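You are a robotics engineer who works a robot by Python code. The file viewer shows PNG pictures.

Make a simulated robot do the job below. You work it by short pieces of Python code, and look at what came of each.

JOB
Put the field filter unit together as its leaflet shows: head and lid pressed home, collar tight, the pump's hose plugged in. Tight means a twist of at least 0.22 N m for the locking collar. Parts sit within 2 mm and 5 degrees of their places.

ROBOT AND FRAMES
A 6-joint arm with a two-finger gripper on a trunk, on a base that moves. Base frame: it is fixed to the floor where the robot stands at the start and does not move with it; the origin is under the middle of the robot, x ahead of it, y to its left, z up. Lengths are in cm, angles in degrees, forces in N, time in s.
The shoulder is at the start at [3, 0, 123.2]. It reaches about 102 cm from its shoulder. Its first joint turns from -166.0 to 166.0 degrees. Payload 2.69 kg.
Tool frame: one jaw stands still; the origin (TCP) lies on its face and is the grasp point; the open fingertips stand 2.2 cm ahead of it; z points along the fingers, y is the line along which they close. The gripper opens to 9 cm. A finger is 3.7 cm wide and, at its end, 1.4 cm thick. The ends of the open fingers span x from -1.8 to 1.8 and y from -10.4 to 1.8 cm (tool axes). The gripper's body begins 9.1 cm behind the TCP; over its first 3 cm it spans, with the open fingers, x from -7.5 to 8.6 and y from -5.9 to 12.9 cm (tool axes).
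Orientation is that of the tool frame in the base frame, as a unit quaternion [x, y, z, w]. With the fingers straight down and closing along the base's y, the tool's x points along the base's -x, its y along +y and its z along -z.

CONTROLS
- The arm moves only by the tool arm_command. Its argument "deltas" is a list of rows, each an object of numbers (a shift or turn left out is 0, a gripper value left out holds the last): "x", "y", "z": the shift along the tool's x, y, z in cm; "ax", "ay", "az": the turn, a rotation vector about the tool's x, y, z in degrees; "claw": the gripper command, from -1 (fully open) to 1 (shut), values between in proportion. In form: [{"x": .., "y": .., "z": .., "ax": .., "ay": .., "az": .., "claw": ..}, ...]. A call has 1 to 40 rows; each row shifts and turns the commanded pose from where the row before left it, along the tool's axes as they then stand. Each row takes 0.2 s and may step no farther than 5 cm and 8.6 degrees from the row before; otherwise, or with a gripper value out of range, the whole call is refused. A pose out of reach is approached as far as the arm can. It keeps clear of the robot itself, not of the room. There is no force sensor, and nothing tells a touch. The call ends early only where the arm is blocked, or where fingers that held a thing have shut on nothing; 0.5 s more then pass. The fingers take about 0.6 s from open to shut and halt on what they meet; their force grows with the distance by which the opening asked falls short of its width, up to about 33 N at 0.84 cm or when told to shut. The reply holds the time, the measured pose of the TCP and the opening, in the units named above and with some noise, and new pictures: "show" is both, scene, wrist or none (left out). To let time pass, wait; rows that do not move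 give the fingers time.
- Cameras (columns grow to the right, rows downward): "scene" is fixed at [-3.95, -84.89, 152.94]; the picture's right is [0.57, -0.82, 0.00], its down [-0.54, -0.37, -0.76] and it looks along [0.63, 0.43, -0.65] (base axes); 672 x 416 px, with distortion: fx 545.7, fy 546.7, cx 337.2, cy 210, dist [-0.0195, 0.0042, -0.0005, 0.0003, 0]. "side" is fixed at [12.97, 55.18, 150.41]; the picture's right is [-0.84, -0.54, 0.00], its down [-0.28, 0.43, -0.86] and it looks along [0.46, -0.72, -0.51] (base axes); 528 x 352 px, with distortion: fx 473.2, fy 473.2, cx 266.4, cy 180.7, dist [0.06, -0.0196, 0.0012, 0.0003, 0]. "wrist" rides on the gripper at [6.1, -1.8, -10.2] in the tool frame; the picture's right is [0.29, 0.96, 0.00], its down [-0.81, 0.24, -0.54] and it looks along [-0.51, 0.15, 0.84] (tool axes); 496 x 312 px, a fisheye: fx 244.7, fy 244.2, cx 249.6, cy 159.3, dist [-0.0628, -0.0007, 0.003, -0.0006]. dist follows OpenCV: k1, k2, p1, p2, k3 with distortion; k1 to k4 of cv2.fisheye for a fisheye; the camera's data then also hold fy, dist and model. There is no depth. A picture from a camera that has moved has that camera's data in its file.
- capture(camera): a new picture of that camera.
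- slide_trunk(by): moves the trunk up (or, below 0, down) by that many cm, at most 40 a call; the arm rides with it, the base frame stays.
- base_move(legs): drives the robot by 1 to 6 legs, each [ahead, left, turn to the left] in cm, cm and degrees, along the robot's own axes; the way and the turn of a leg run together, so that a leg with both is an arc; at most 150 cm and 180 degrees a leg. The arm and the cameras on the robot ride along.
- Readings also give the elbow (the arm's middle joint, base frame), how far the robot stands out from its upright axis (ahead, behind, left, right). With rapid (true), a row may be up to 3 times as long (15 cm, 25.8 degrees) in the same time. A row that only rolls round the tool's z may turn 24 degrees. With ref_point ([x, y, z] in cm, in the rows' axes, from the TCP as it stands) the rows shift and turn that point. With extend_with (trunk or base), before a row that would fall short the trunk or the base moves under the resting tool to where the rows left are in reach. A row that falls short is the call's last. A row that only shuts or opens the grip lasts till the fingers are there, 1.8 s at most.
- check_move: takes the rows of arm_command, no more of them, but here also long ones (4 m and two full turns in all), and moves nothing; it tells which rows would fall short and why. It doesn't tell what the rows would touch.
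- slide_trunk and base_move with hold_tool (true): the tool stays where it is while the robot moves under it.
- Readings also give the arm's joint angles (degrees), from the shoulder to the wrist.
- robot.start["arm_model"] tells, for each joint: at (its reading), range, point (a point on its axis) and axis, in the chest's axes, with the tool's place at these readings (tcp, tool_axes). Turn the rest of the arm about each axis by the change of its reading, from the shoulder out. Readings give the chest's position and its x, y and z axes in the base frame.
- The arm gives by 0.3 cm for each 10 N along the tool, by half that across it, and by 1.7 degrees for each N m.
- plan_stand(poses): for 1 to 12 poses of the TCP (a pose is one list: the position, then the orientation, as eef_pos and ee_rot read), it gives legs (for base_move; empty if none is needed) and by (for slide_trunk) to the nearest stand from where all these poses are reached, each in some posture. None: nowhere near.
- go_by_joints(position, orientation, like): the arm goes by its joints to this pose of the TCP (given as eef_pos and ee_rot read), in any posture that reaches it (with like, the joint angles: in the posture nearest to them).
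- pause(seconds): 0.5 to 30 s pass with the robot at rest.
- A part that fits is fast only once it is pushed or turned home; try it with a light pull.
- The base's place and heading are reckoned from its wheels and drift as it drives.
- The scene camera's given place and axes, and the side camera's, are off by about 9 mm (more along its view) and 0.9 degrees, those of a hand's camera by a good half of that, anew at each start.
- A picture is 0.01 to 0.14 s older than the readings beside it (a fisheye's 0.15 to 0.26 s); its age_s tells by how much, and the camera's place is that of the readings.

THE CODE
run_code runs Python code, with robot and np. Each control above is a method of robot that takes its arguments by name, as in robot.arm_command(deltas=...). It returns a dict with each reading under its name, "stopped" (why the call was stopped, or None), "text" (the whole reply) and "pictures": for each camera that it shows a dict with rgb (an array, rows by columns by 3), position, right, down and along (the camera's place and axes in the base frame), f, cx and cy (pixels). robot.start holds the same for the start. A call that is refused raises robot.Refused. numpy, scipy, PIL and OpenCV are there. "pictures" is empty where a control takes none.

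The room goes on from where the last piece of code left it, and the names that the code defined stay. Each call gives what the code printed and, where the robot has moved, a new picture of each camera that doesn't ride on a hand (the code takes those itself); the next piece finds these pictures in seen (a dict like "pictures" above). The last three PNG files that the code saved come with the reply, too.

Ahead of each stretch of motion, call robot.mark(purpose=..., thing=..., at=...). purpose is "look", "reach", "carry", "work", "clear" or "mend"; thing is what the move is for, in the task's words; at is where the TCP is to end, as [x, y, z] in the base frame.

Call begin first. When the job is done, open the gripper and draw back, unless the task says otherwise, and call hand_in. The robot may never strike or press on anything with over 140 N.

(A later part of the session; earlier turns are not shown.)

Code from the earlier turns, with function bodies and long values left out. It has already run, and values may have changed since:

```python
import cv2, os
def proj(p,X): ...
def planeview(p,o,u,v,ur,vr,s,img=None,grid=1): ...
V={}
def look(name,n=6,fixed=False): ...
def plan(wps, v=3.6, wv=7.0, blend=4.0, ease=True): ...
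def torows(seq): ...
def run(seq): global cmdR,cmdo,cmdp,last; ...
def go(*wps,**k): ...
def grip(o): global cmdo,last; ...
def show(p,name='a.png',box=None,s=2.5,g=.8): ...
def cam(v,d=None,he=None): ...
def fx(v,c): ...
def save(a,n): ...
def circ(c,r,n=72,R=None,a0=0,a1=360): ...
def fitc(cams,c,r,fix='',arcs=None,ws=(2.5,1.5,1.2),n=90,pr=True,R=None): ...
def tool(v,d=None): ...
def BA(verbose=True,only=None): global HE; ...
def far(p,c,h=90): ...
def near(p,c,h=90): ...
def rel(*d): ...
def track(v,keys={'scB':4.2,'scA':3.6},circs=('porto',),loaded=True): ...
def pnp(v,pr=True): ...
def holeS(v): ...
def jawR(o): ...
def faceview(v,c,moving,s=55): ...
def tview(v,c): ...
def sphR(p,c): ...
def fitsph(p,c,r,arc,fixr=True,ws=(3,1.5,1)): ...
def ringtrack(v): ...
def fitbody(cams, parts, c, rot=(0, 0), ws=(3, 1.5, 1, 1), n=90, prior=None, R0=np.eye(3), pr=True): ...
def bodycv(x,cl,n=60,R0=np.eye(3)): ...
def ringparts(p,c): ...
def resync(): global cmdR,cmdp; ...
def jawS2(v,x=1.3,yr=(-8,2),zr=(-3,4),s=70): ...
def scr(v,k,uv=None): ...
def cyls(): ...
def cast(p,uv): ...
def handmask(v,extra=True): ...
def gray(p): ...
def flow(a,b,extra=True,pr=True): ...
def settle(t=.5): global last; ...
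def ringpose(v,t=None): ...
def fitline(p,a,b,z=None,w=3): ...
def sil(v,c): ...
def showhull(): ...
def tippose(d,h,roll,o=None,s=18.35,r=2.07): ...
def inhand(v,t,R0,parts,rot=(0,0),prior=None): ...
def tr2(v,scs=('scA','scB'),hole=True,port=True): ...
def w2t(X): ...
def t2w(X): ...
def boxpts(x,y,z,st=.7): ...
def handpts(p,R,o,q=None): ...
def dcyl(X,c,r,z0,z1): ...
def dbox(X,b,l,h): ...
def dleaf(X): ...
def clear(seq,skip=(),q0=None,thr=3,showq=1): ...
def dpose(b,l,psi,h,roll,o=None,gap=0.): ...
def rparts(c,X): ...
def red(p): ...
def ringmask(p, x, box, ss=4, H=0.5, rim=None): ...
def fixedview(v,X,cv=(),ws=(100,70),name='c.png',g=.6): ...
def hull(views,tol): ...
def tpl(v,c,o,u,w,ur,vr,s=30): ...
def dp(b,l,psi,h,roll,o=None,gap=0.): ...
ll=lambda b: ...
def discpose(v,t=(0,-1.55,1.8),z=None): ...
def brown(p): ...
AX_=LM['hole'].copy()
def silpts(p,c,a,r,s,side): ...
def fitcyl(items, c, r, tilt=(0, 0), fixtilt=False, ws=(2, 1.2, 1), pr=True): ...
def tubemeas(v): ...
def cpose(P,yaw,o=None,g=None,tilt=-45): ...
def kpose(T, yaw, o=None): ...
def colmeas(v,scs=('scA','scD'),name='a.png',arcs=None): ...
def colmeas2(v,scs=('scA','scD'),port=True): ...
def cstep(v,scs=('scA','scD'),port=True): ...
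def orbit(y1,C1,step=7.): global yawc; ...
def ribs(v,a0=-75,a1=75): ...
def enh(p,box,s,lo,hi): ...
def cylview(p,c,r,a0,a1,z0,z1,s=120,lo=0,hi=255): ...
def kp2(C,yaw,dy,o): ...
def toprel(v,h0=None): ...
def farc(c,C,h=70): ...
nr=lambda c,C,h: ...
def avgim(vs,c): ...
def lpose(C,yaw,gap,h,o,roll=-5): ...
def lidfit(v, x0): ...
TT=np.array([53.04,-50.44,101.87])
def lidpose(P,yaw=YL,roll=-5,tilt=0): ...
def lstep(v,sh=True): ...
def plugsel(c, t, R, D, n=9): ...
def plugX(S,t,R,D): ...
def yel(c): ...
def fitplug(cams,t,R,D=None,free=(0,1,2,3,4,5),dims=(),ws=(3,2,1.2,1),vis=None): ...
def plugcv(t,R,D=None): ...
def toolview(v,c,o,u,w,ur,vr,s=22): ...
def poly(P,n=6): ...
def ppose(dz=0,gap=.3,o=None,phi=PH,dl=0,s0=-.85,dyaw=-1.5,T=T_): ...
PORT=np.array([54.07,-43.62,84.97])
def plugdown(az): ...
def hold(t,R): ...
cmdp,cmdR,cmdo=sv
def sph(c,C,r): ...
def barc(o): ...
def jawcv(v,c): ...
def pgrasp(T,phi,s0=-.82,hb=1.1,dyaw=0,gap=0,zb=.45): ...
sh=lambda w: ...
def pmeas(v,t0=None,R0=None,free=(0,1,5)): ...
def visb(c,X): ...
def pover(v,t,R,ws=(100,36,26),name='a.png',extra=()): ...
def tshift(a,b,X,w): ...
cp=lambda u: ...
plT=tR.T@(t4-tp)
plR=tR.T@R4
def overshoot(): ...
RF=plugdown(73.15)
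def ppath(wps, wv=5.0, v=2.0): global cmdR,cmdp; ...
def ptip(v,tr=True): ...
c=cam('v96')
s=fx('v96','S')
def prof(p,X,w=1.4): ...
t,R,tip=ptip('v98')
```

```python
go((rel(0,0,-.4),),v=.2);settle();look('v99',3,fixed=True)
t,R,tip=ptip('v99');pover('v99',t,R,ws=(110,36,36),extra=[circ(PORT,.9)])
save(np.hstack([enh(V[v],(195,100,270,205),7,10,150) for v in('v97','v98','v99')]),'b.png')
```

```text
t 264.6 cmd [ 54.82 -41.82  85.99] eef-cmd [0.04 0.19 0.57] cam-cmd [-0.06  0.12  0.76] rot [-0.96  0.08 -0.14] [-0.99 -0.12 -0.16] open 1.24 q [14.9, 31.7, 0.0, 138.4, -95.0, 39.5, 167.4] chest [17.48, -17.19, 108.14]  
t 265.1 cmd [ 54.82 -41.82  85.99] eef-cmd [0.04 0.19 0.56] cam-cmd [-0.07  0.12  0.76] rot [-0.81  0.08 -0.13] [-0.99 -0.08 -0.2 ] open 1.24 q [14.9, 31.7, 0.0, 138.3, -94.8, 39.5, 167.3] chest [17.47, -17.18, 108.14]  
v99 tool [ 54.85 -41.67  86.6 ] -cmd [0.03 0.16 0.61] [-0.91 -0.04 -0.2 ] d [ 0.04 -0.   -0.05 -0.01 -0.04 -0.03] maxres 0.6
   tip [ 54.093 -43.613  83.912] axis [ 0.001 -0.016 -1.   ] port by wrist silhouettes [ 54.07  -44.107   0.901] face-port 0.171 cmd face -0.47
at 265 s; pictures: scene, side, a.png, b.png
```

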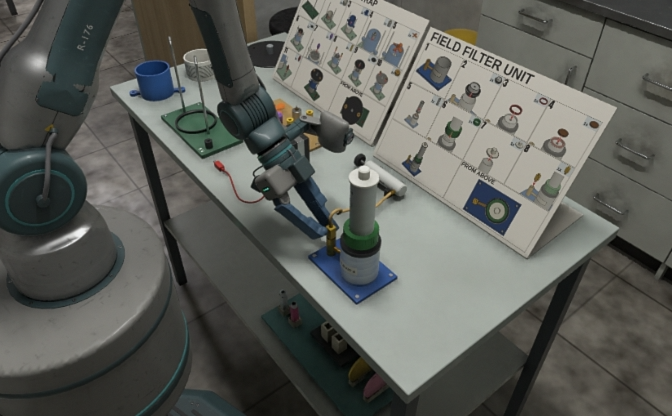

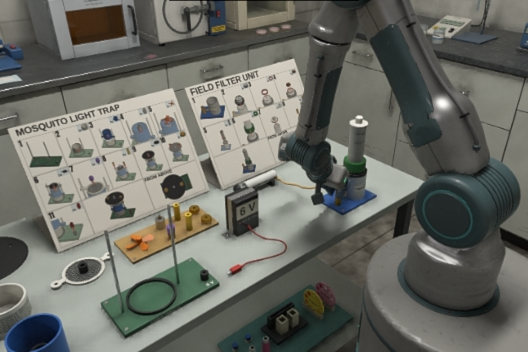

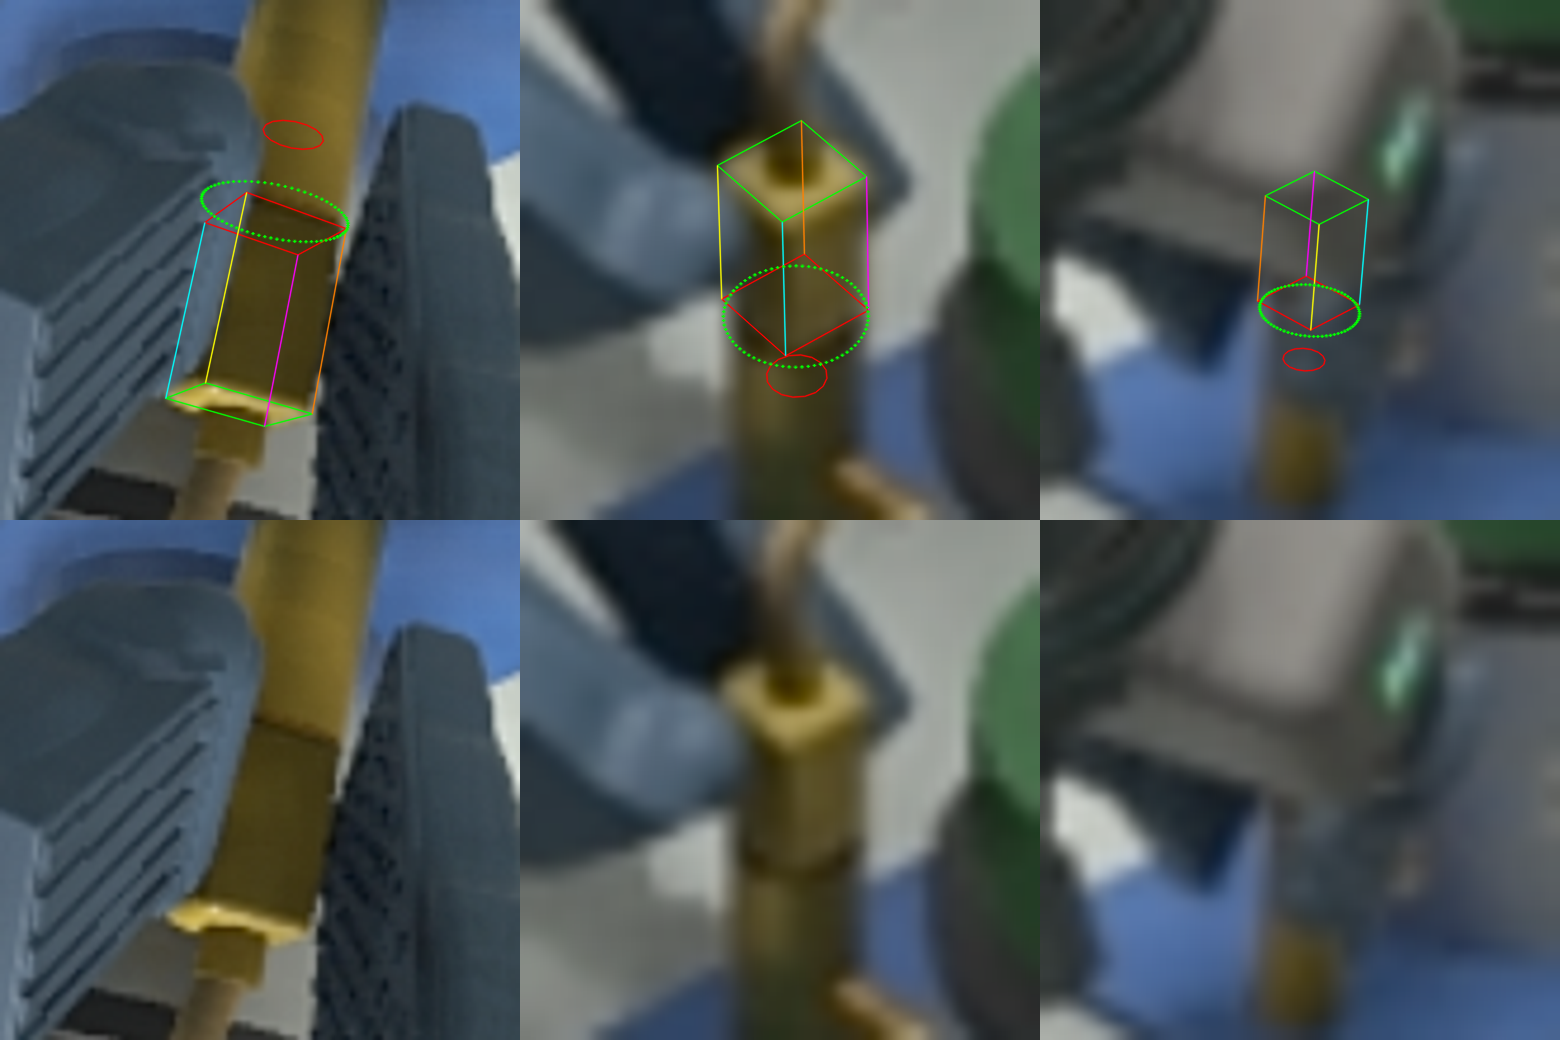

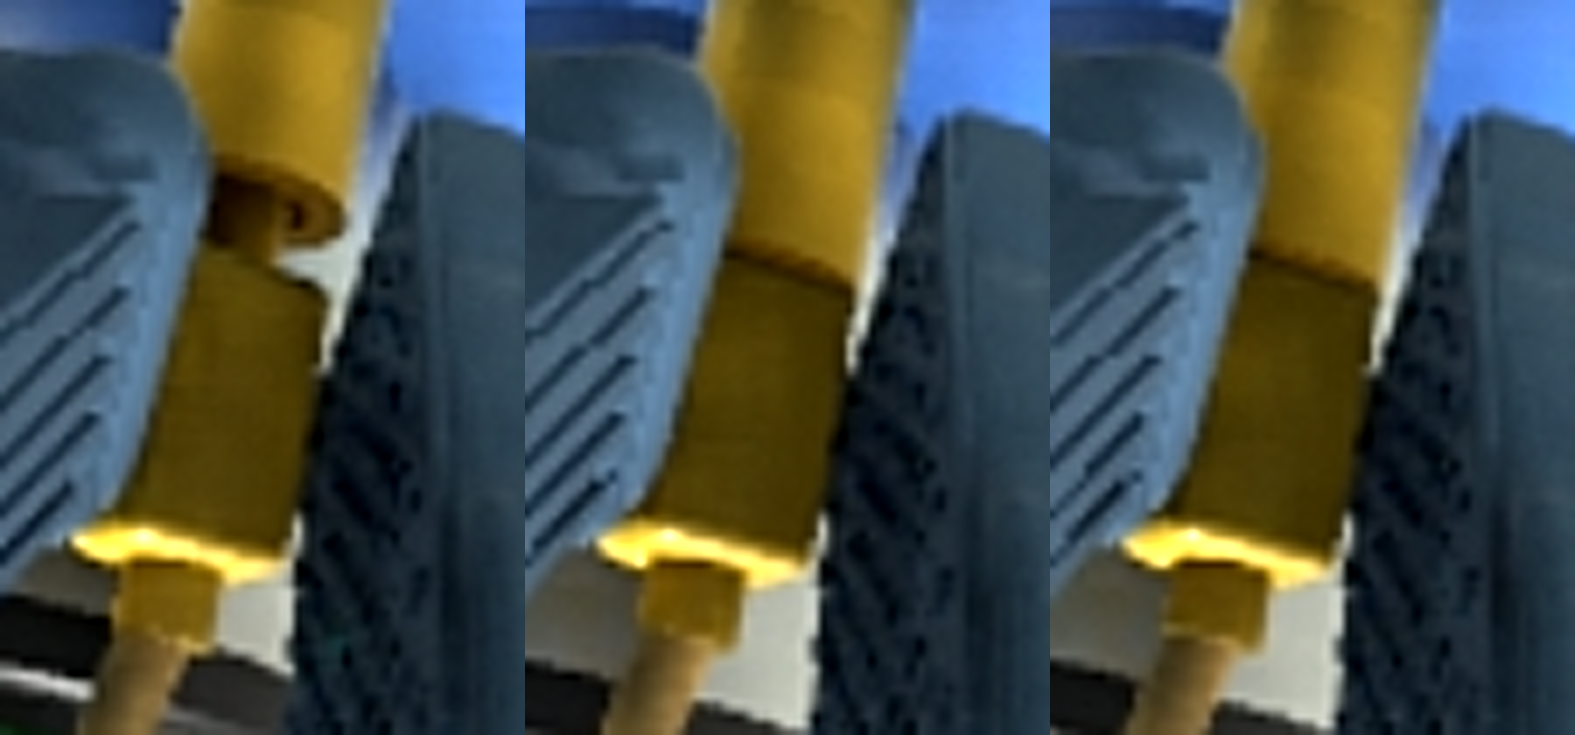

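```python
go((rel(0,0,.92),),v=.3);settle();look('v100',3,fixed=True)
t,R,tip=ptip('v100')
save(np.hstack([enh(V[v],(195,100,270,205),7,10,150) for v in('v98','v99','v100')]),'b.png');fixedview('v100',PORT+(0,0,1.5),ws=(40,36))
```

```text
t 266.2 cmd [ 54.82 -41.82  86.91] eef-cmd [ 0.02  0.16 -0.31] cam-cmd [-0.11  0.08 -0.08] rot [-0.02 -0.09  0.11] [-0.08 -0.15  0.11] open 1.24 q [15.5, 30.9, 0.0, 138.8, -95.1, 38.4, 166.9] chest [17.64, -17.21, 108.18]  
t 266.7 cmd [ 54.82 -41.82  86.91] eef-cmd [ 0.01  0.16 -0.31] cam-cmd [ 0.03  0.22 -0.15] rot [ 0.09 -0.19  0.07] [ 0.08 -0.31  0.23] open 1.24 q [15.6, 30.8, 0.0, 138.9, -95.2, 38.2, 166.9] chest [17.66, -17.2, 108.2]  
v100 tool [ 54.83 -41.63  86.67] -cmd [ 0.01  0.19 -0.24] [ 0.08 -0.26  0.13] d [-0.01 -0.   -0.01 -0.   -0.01 -0.02] maxres 0.3
   tip [ 54.097 -43.539  83.943] axis [ 0.005  0.001 -1.   ] port by wrist silhouettes [ 54.089 -44.117   0.9  ] face-port 0.203 cmd face 0.45
at 267 s; pictures: scene, side, b.png, c.png
```

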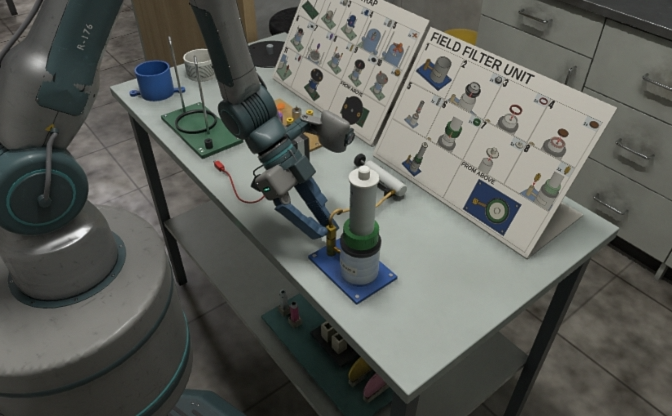

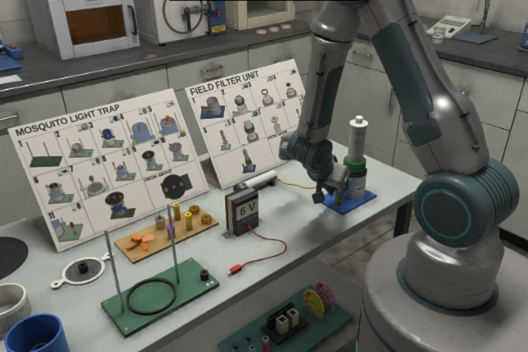

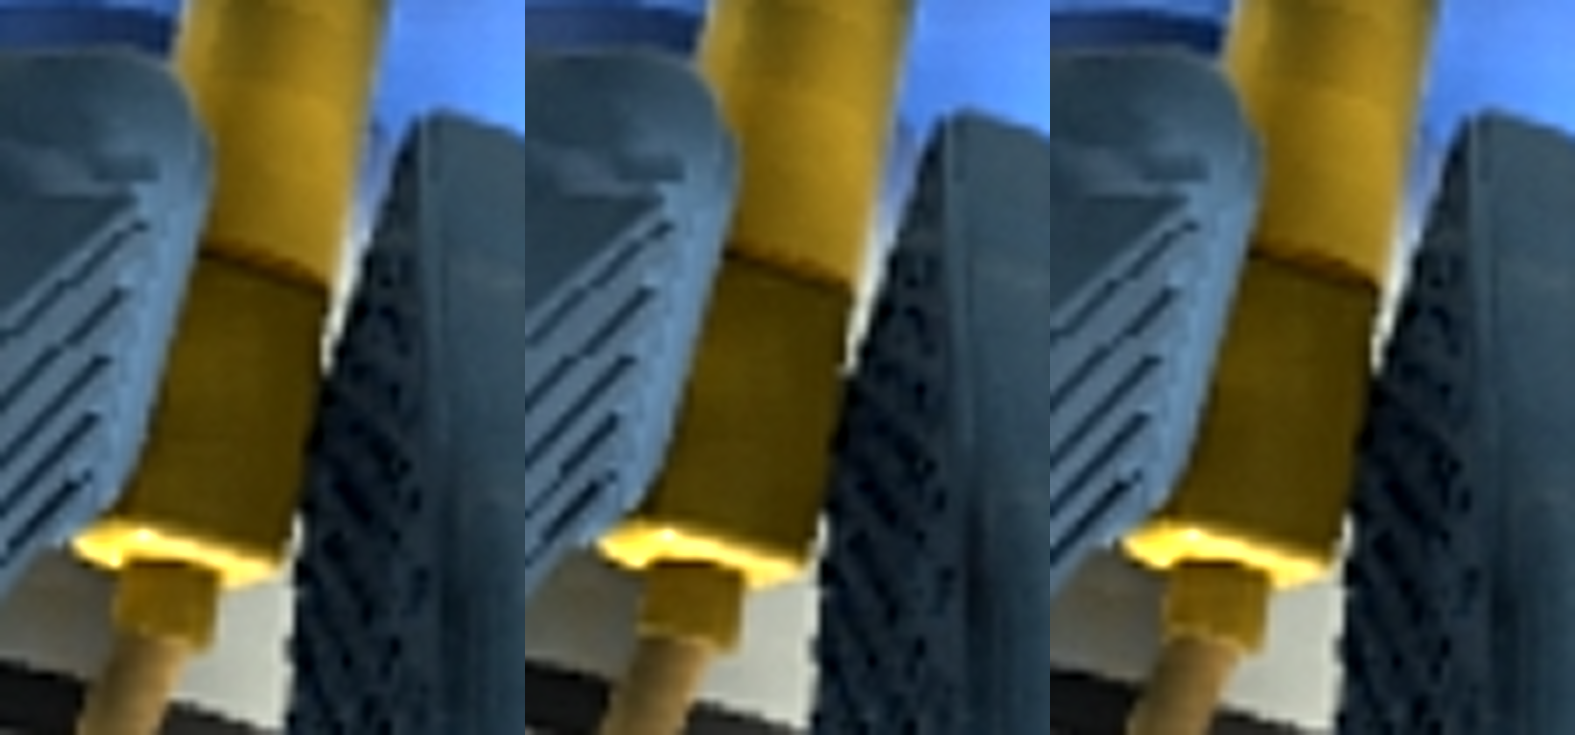

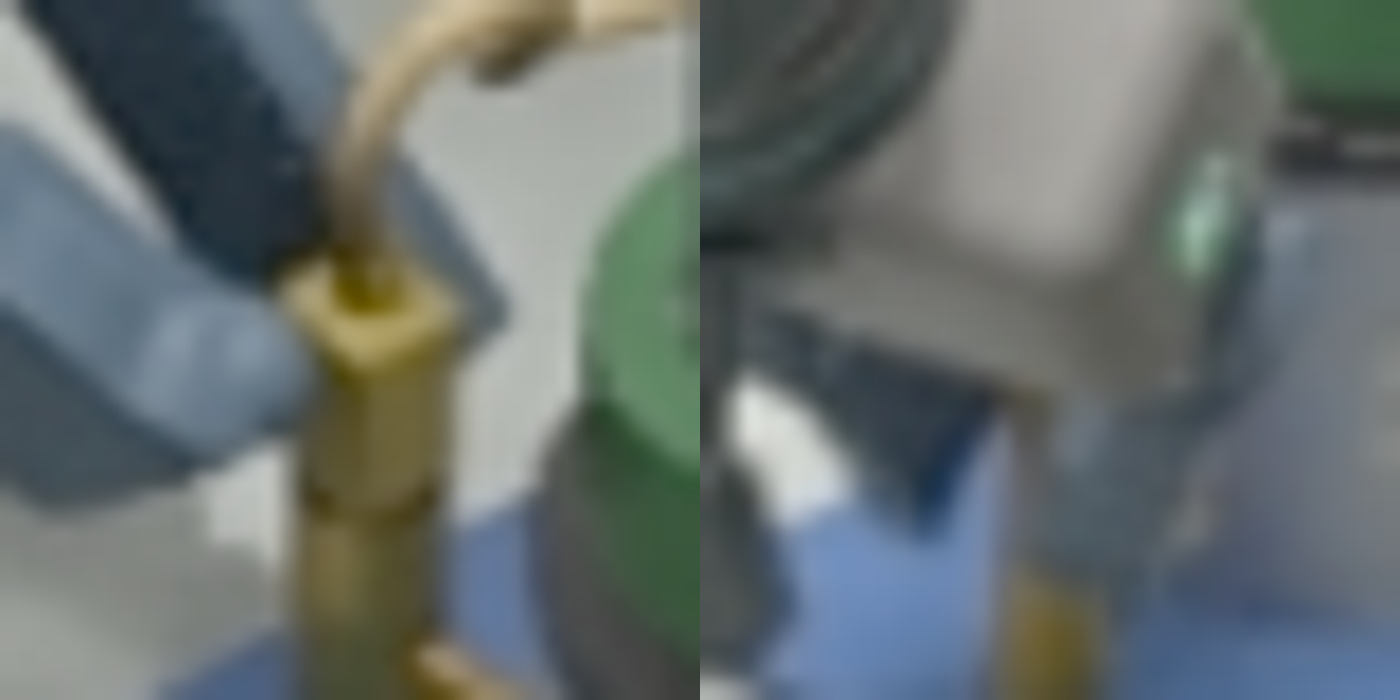

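```python
go((rel(0,0,.1),),v=.3);settle();look('v101',3,fixed=True)
t,R,tip=ptip('v101')
save(np.hstack([enh(V[v],(195,100,270,205),7,10,150) for v in('v99','v100','v101')]),'b.png')
```

```text
t 267.1 cmd [ 54.82 -41.82  87.01] eef-cmd [ 0.    0.15 -0.4 ] cam-cmd [ 0.02  0.22 -0.24] rot [ 0.26 -0.16  0.14] [ 0.17 -0.31  0.21] open 1.24 q [15.6, 30.7, 0.0, 138.9, -95.2, 38.2, 166.8] chest [17.67, -17.21, 108.19]  
t 267.6 cmd [ 54.82 -41.82  87.01] eef-cmd [-0.02  0.14 -0.38] cam-cmd [-0.01  0.13 -0.26] rot [ 0.34 -0.24  0.17] [ 0.22 -0.22  0.21] open 1.24 q [15.7, 30.6, 0.0, 138.9, -95.2, 38.0, 166.9] chest [17.68, -17.21, 108.2]  
v101 tool [ 54.77 -41.67  86.7 ] -cmd [-0.05  0.16 -0.31] [ 0.27 -0.25  0.18] d [-0.03  0.02  0.01 -0.   -0.02 -0.02] maxres 0.5
   tip [ 54.04  -43.564  83.97 ] axis [ 0.004  0.005 -1.   ] port by wrist silhouettes [ 54.053 -43.937   0.896] face-port 0.23 cmd face 0.55
at 268 s; pictures: scene, side, b.png
```

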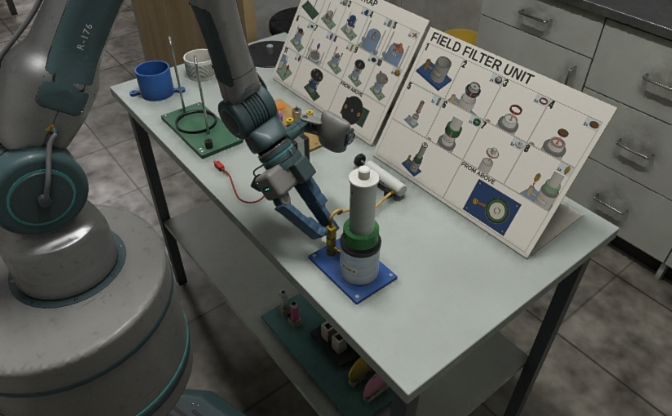

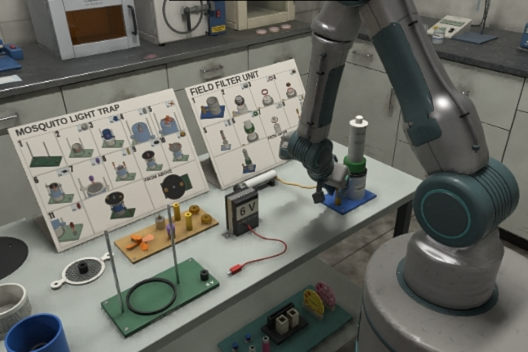

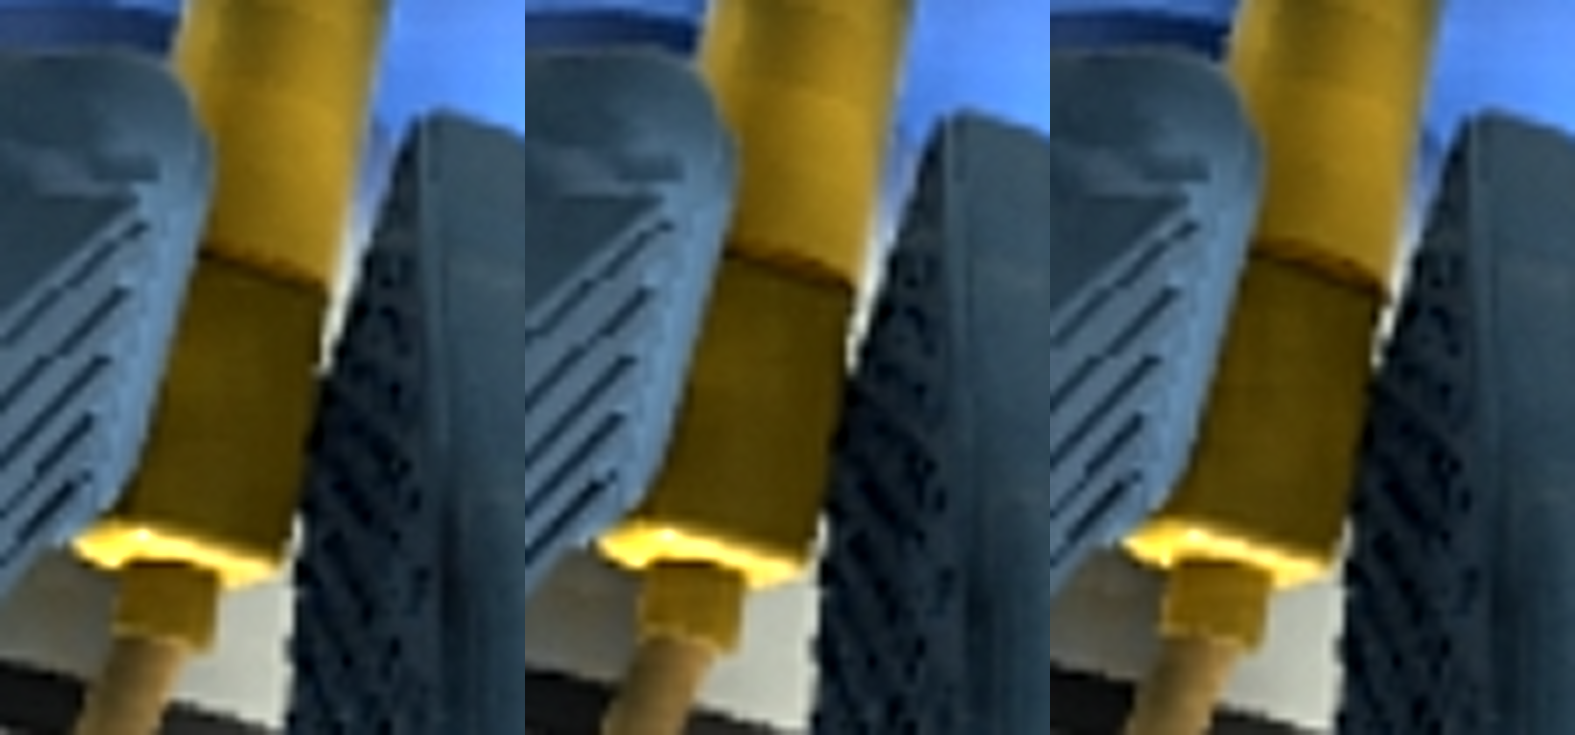

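```python
go((rel(0,0,-.8),),v=.3);go((rel(0,0,.42),),v=.3);look('v102',2)
robot.mark(purpose='clear',thing="pump's hose plug",at=list(map(float,cmdp+(-4,9,17))))
grip(2.6);settle();look('v103',3,fixed=True)
save(np.hstack([enh(V[v],(195,100,270,205),7,10,150) for v in('v99','v102','v103')]),'b.png');fixedview('v103',PORT+(0,0,1.5),ws=(70,50));show(V['v103'],'a.png')
```

```text
t 268.5 cmd [ 54.82 -41.82  86.21] eef-cmd [-0.01  0.17  0.37] cam-cmd [0.03 0.12 0.6 ] rot [-0.68 -0.09  0.1 ] [-0.73 -0.16 -0.02] open 1.24 q [15.1, 31.4, 0.0, 138.6, -95.2, 39.3, 167.5] chest [17.44, -17.16, 108.28]  
t 269.2 cmd [ 54.82 -41.82  86.63] eef-cmd [ 0.    0.16 -0.04] cam-cmd [-0.14  0.09  0.27] rot [-0.38  0.01 -0.1 ] [-0.32 -0.09  0.04] open 1.24 q [15.3, 31.1, 0.0, 138.6, -94.7, 38.8, 166.8] chest [17.49, -17.18, 108.24]  
t 270.5 cmd [ 54.82 -41.82  86.63] eef-cmd [ 0.03  0.08 -0.16] cam-cmd [-0.09  0.07  0.1 ] rot [-0.2   0.04 -0.02] [-0.23 -0.05 -0.04] open 2.61 q [15.4, 31.2, 0.0, 138.6, -95.0, 38.8, 166.9] chest [17.55, -17.3, 108.22]  
t 271.0 cmd [ 54.82 -41.82  86.63] eef-cmd [ 0.03  0.08 -0.16] cam-cmd [-0.09  0.07  0.1 ] rot [-0.2   0.04 -0.02] [-0.23 -0.04 -0.02] open 2.61 q [15.4, 31.2, 0.0, 138.6, -95.0, 38.8, 166.9] chest [17.55, -17.3, 108.22]
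at 271 s; pictures: scene, side, b.png, c.png, a.png
```

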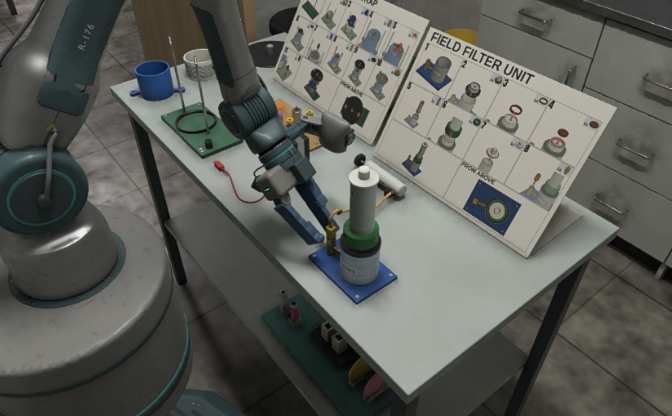

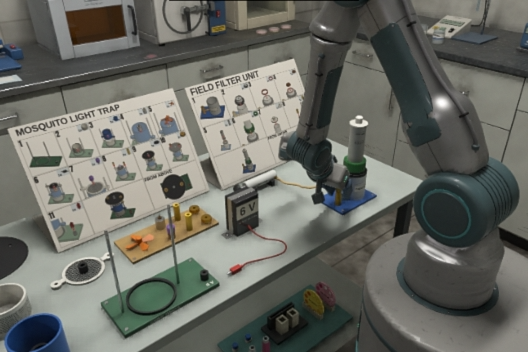

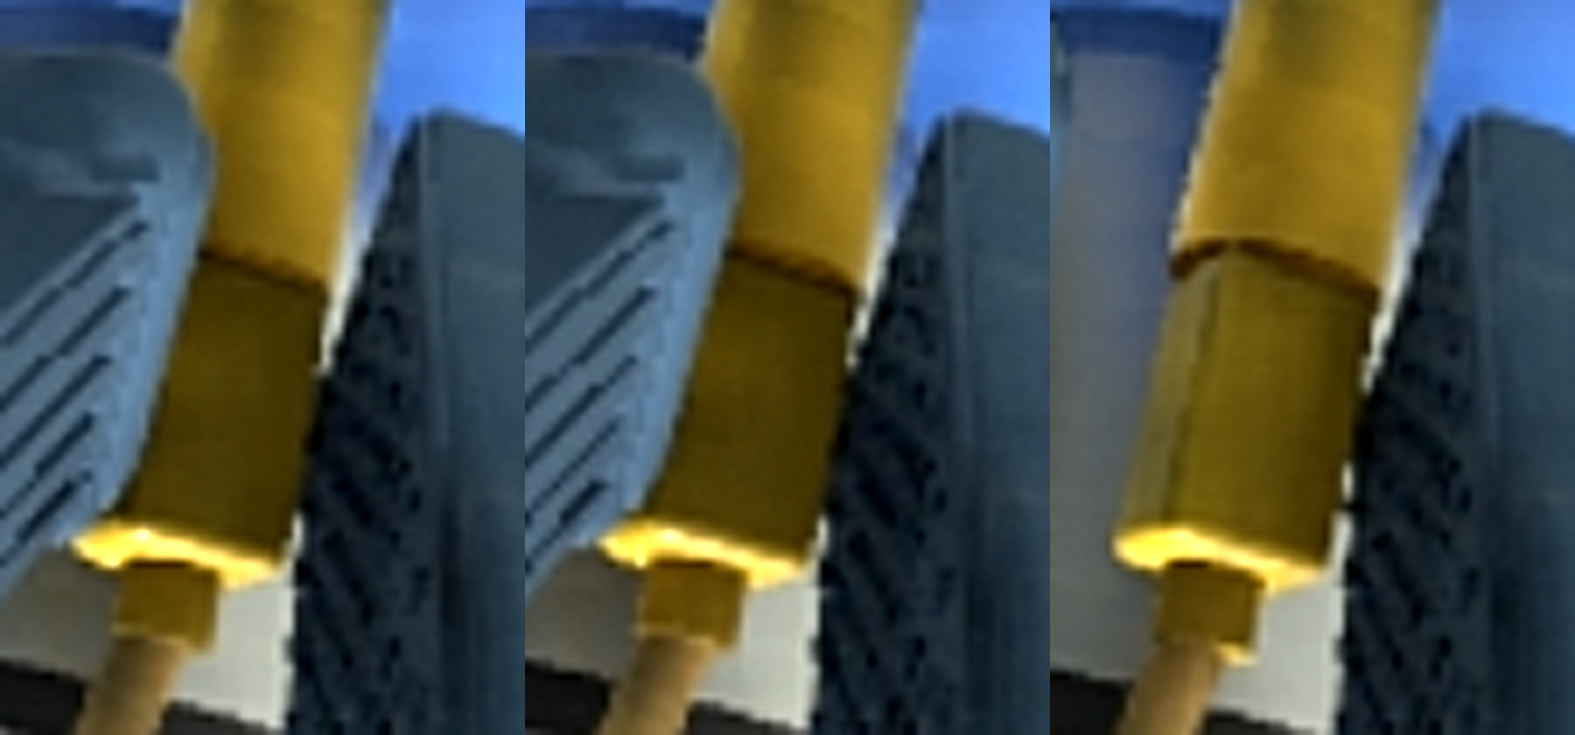

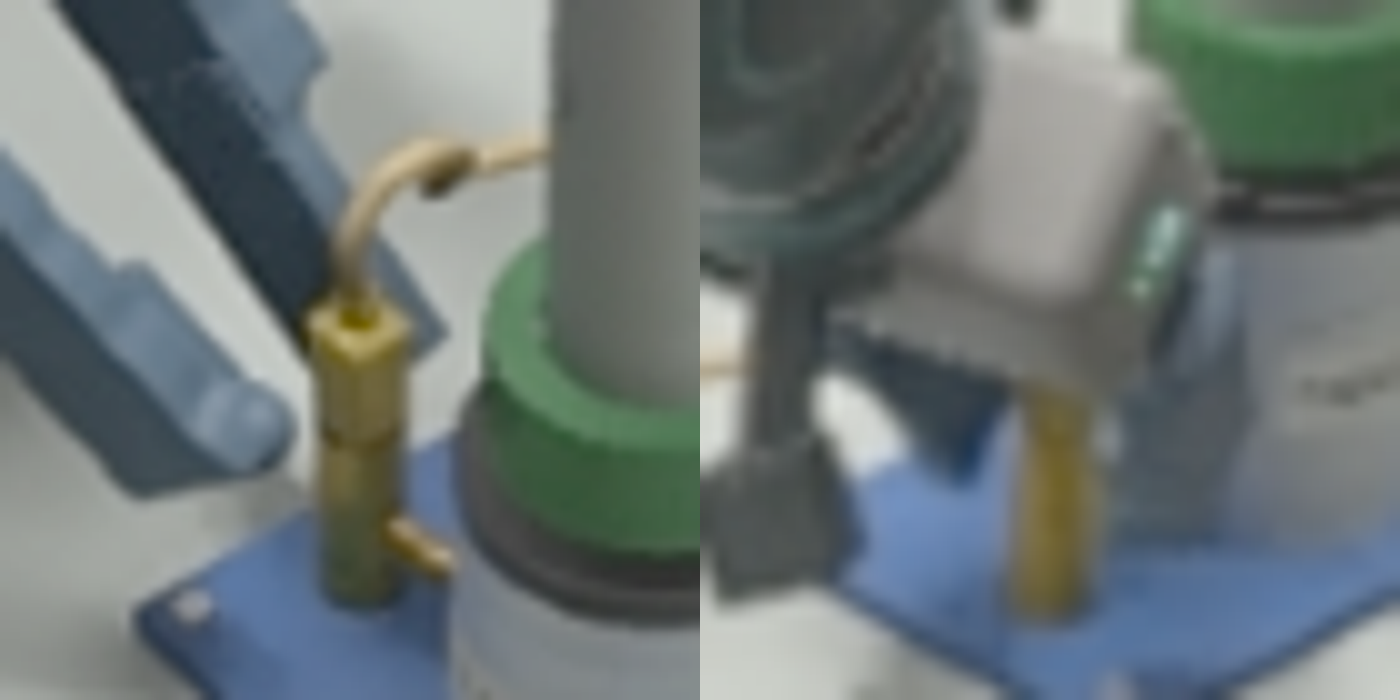

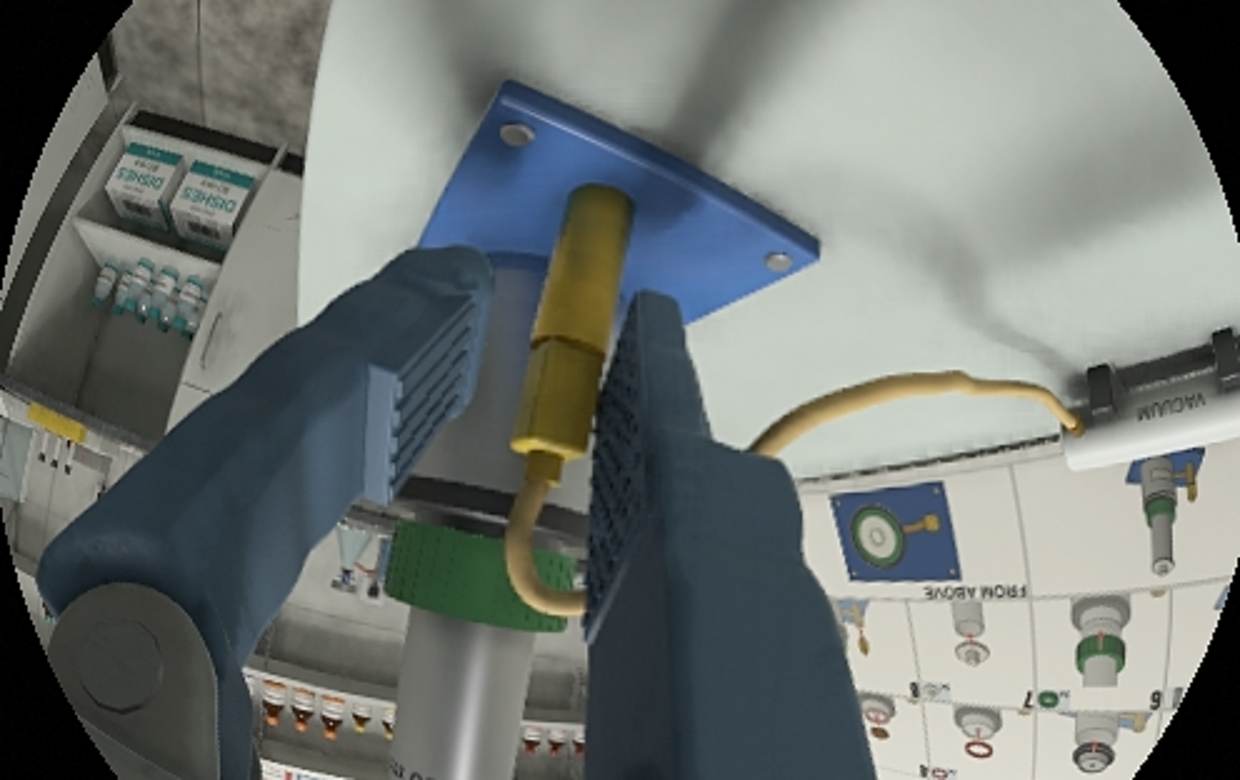

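```python
ty=cmdR[:,1];bk_=-cmdR[:,2].copy();bk_[2]=0;bk_/=np.linalg.norm(bk_);print(ty,bk_)
w0=(cmdp+ty*.5+bk_*.3,cmdR,3.2)
sv=(cmdp.copy(),cmdR.copy(),cmdo);cmdp,cmdR,cmdo=w0
sq=[w0]+plan([(w0[0]+bk_*5+ty*.5+(0,0,1.2),None,4.5),(w0[0]+bk_*11+ty*2+(0,0,15),None,8.)],v=2.2,blend=2);cmdp,cmdR,cmdo=sv
Q=clear(sq,thr=5);tx=robot.check_move(deltas=torows(sq))['text'];print(tx)
assert tx.startswith('every')
robot.mark(purpose='clear',thing='field filter unit',at=list(map(float,sq[-1][0])))
run(sq);settle();look('v104',4,fixed=True);show(V['v104'],'a.png');fixedview('v104',AX_+(1,3,1),ws=(150,110))
```

```text
[1.    0.001 0.027] [-0.033  0.999  0.   ]
  n 12 close: {'fix/cup': (3.23, 0), 'fix/boss': (4.26, 0), 'fix/port': (0.48, 0), 'fix/collar': (4.95, 0), 'fix/table': (3.8, 0), 'fix/plate': (2.91, 0), 'jaw/cup': (3.56, 0), 'jaw/boss': (4.59, 0), 'jaw/port': (1.57, 0), 'jaw/collar': (4.71, 0), 'jaw/table': (4.28, 0), 'jaw/plate': (3.38, 0)}
  qend [ -3.   9. 134. -54.  53. 134.] min [ -3.   9. 134. -94.  38. 134.] max [ 15.  31. 139. -54.  53. 166.] maxstep [3. 3. 1. 5. 2. 5.]
every row is in reach
t 274.6 cmd [ 56.94 -30.53 101.7 ] eef-cmd [-0.01  0.02 -0.39] cam-cmd [-0.04  0.08 -0.24] rot [-0.02 -0.03  0.27] [-0.13 -0.07  0.31] open 8.03 q [-3.0, 9.5, 0.0, 134.5, -54.9, 52.4, 134.9] chest [17.5, -17.16, 108.17]  
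t 275.1 cmd [ 56.94 -30.53 101.7 ] eef-cmd [-0.01  0.03 -0.38] cam-cmd [-0.04  0.08 -0.24] rot [-0.02 -0.03  0.27] [-0.15 -0.08  0.3 ] open 8.03 q [-3.0, 9.5, 0.0, 134.5, -55.0, 52.4, 134.9] chest [17.5, -17.16, 108.17]
at 275 s; pictures: scene, side, a.png, c.png
```

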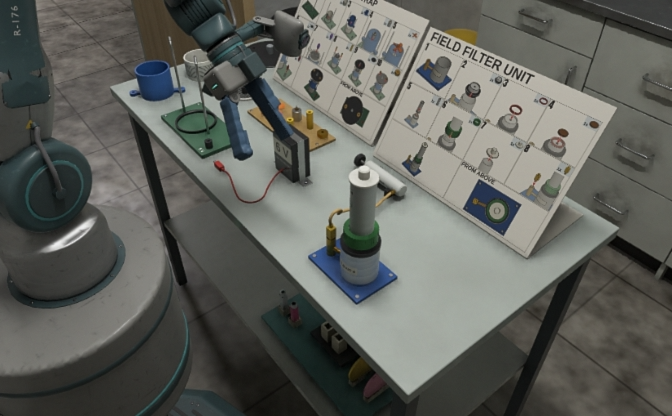

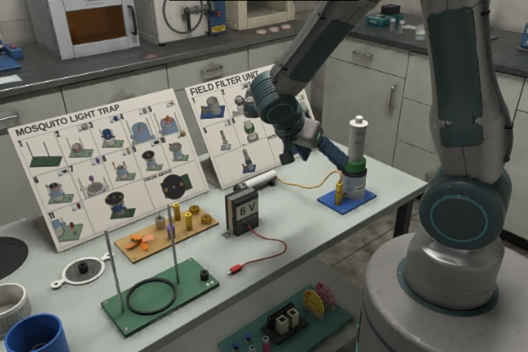

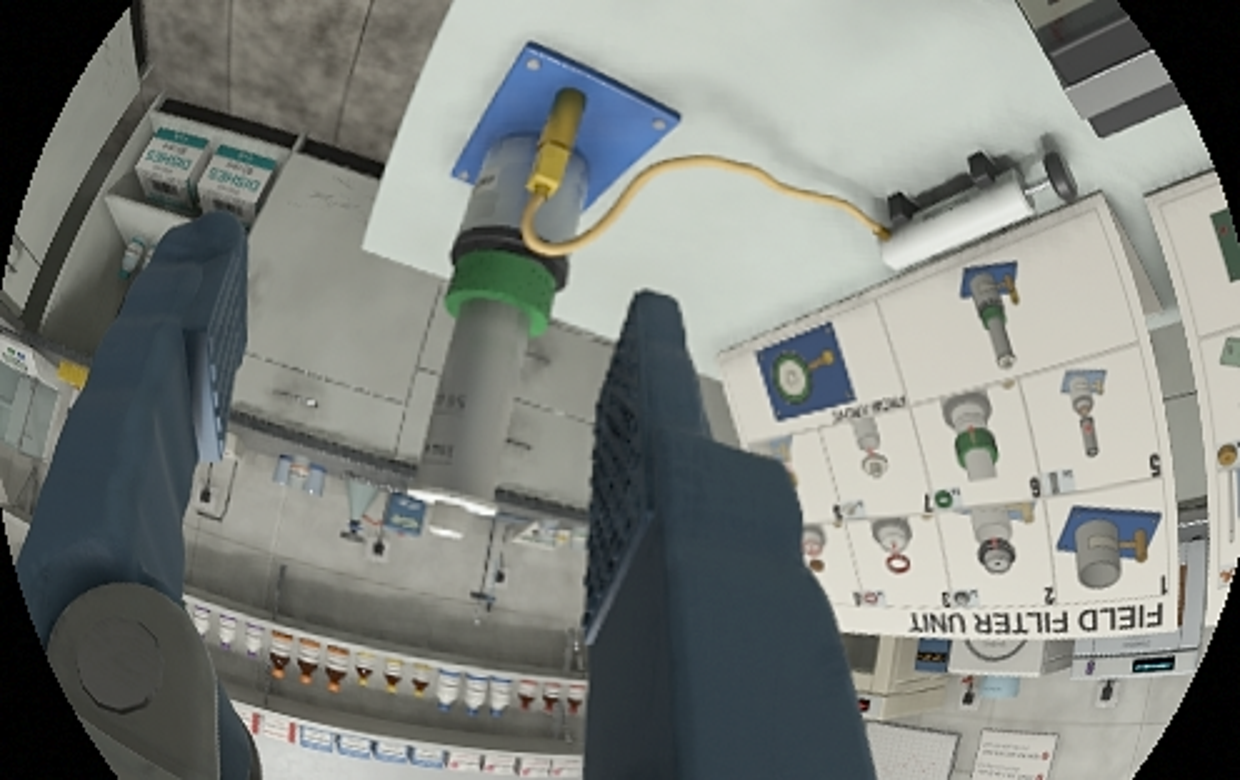

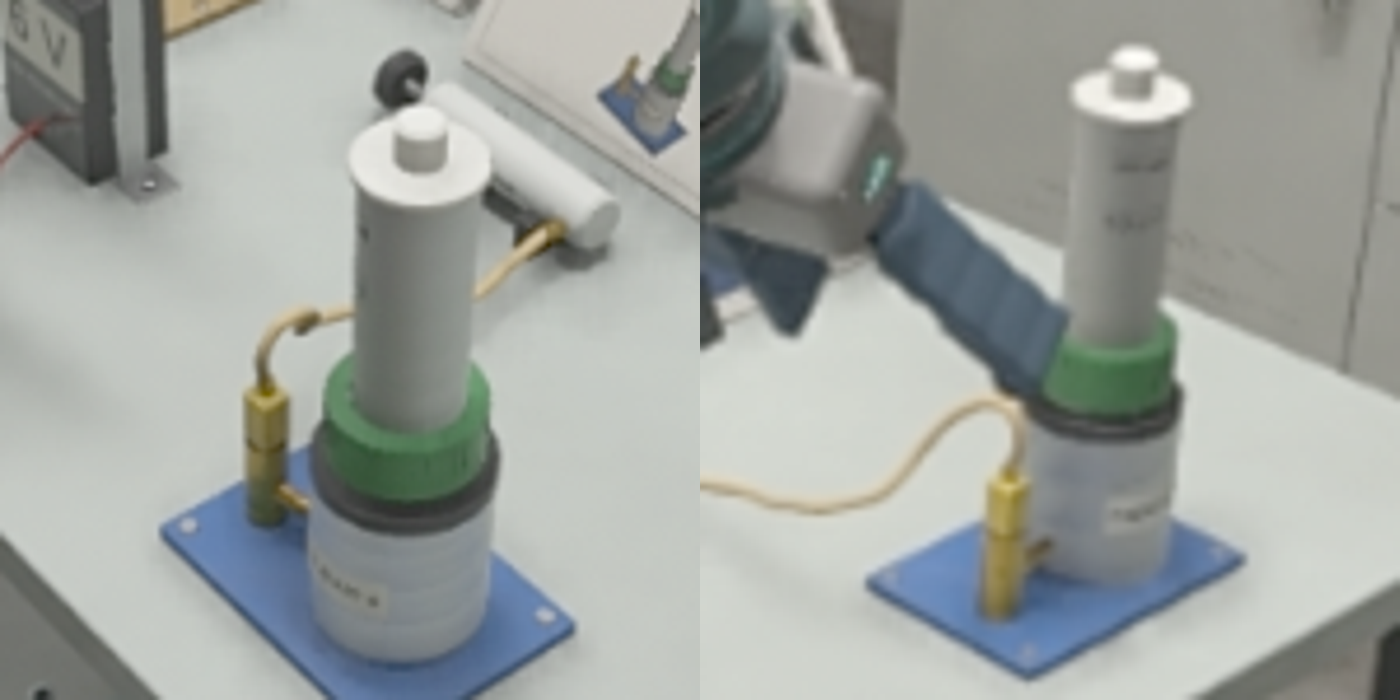

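```python
v='v104';tr2(v,scs=('scA','scD'),hole=False,port=False);c=cam(v)
def side(c,X,ur,vr,s):
    r=np.cross(np.array(X)-c['position'],[0,0,1.]);r/=np.linalg.norm(r);return planeview(c,X,r,(0,0,-1),ur,vr,s,grid=0)
save(np.hstack([side(c,TT,(-3.5,3.5),(-3,4),80),side(c,np.r_[TT[:2],90],(-4,4),(-3.5,3.5),80),side(c,PORT,(-2,2),(-4,3),80)]),'a.png')
t5,R5,_=fitplug([c,fx(v,'S'),fx(v,'D'),cam('v103')],PORT+(0,0,1.2),RF,vis=visb,ws=(2,1.2,1));print('plug yaw',np.degrees(np.arctan2(R5[1,2],R5[0,2])))
s0=robot.start['pictures'];save(np.vstack([np.hstack([s0['scene']['rgb'],V[v]['S']['rgb']]),cv2.resize(np.hstack([s0['side']['rgb'],V[v]['D']['rgb']]),(1344,448))]),'b.png')
```

```text
v104 tool [ 56.96 -30.45 101.4 ] -cmd [ 0.02  0.08 -0.3 ] [-0.07 -0.08  0.3 ] d [ 0.04  0.03  0.01  0.01 -0.02  0.02] maxres 1.4
plug [ 54.007 -43.696  86.185] axis [-0.011 -0.051 -0.999] az -102.1 y [-0.961  0.278 -0.004] D [2.25 1.3  1.23 0.38] mad 0.22 137
plug yaw 73.83587035992915
at 275 s; pictures: a.png, b.png
```

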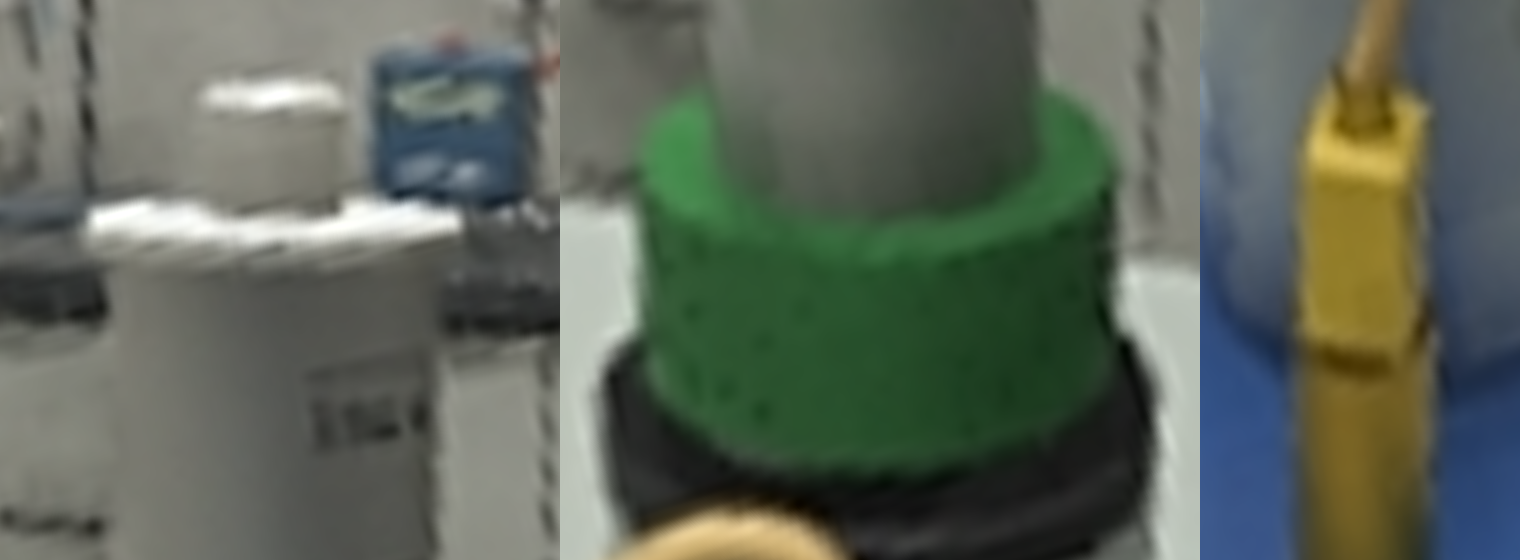

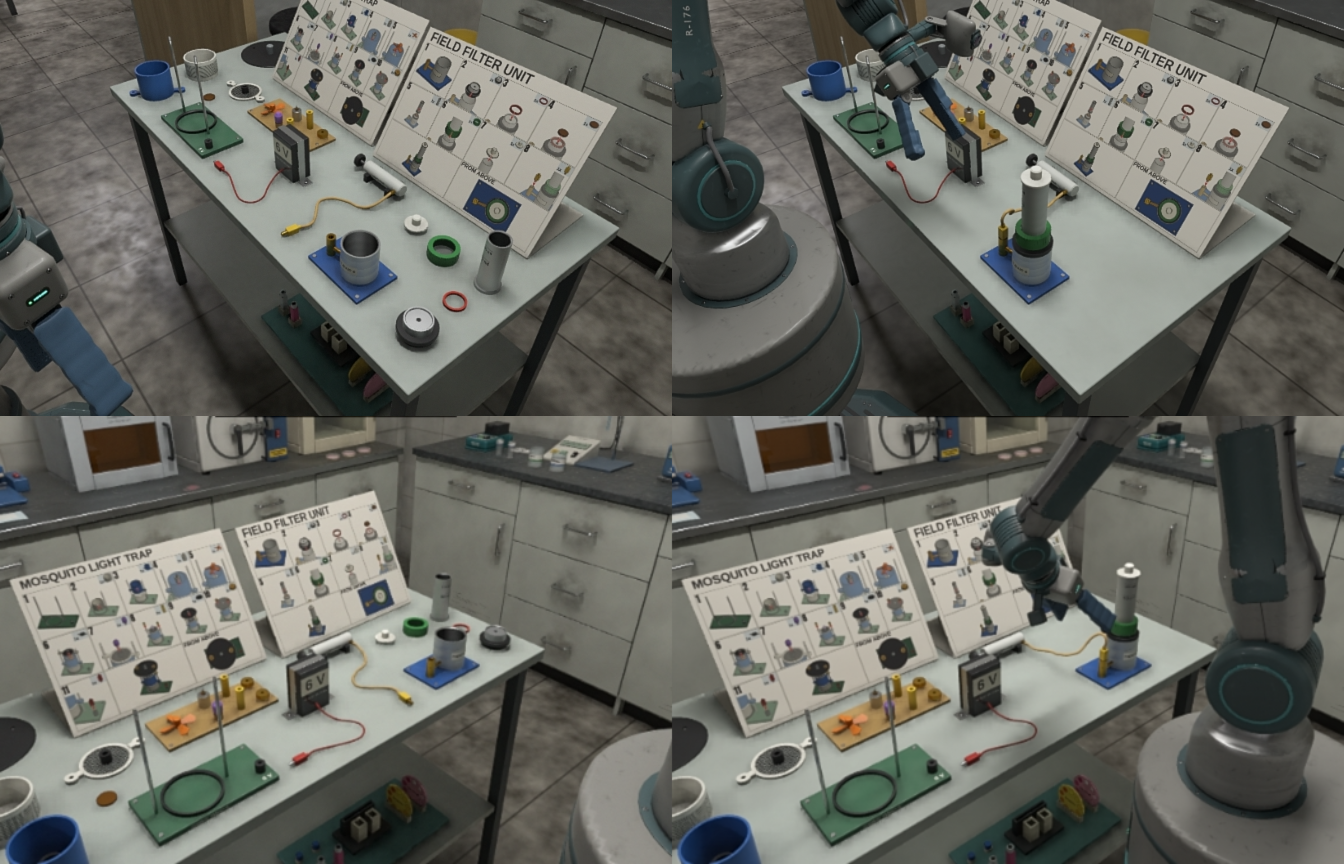

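Request:
hand_in()

```text
Handed in.
```

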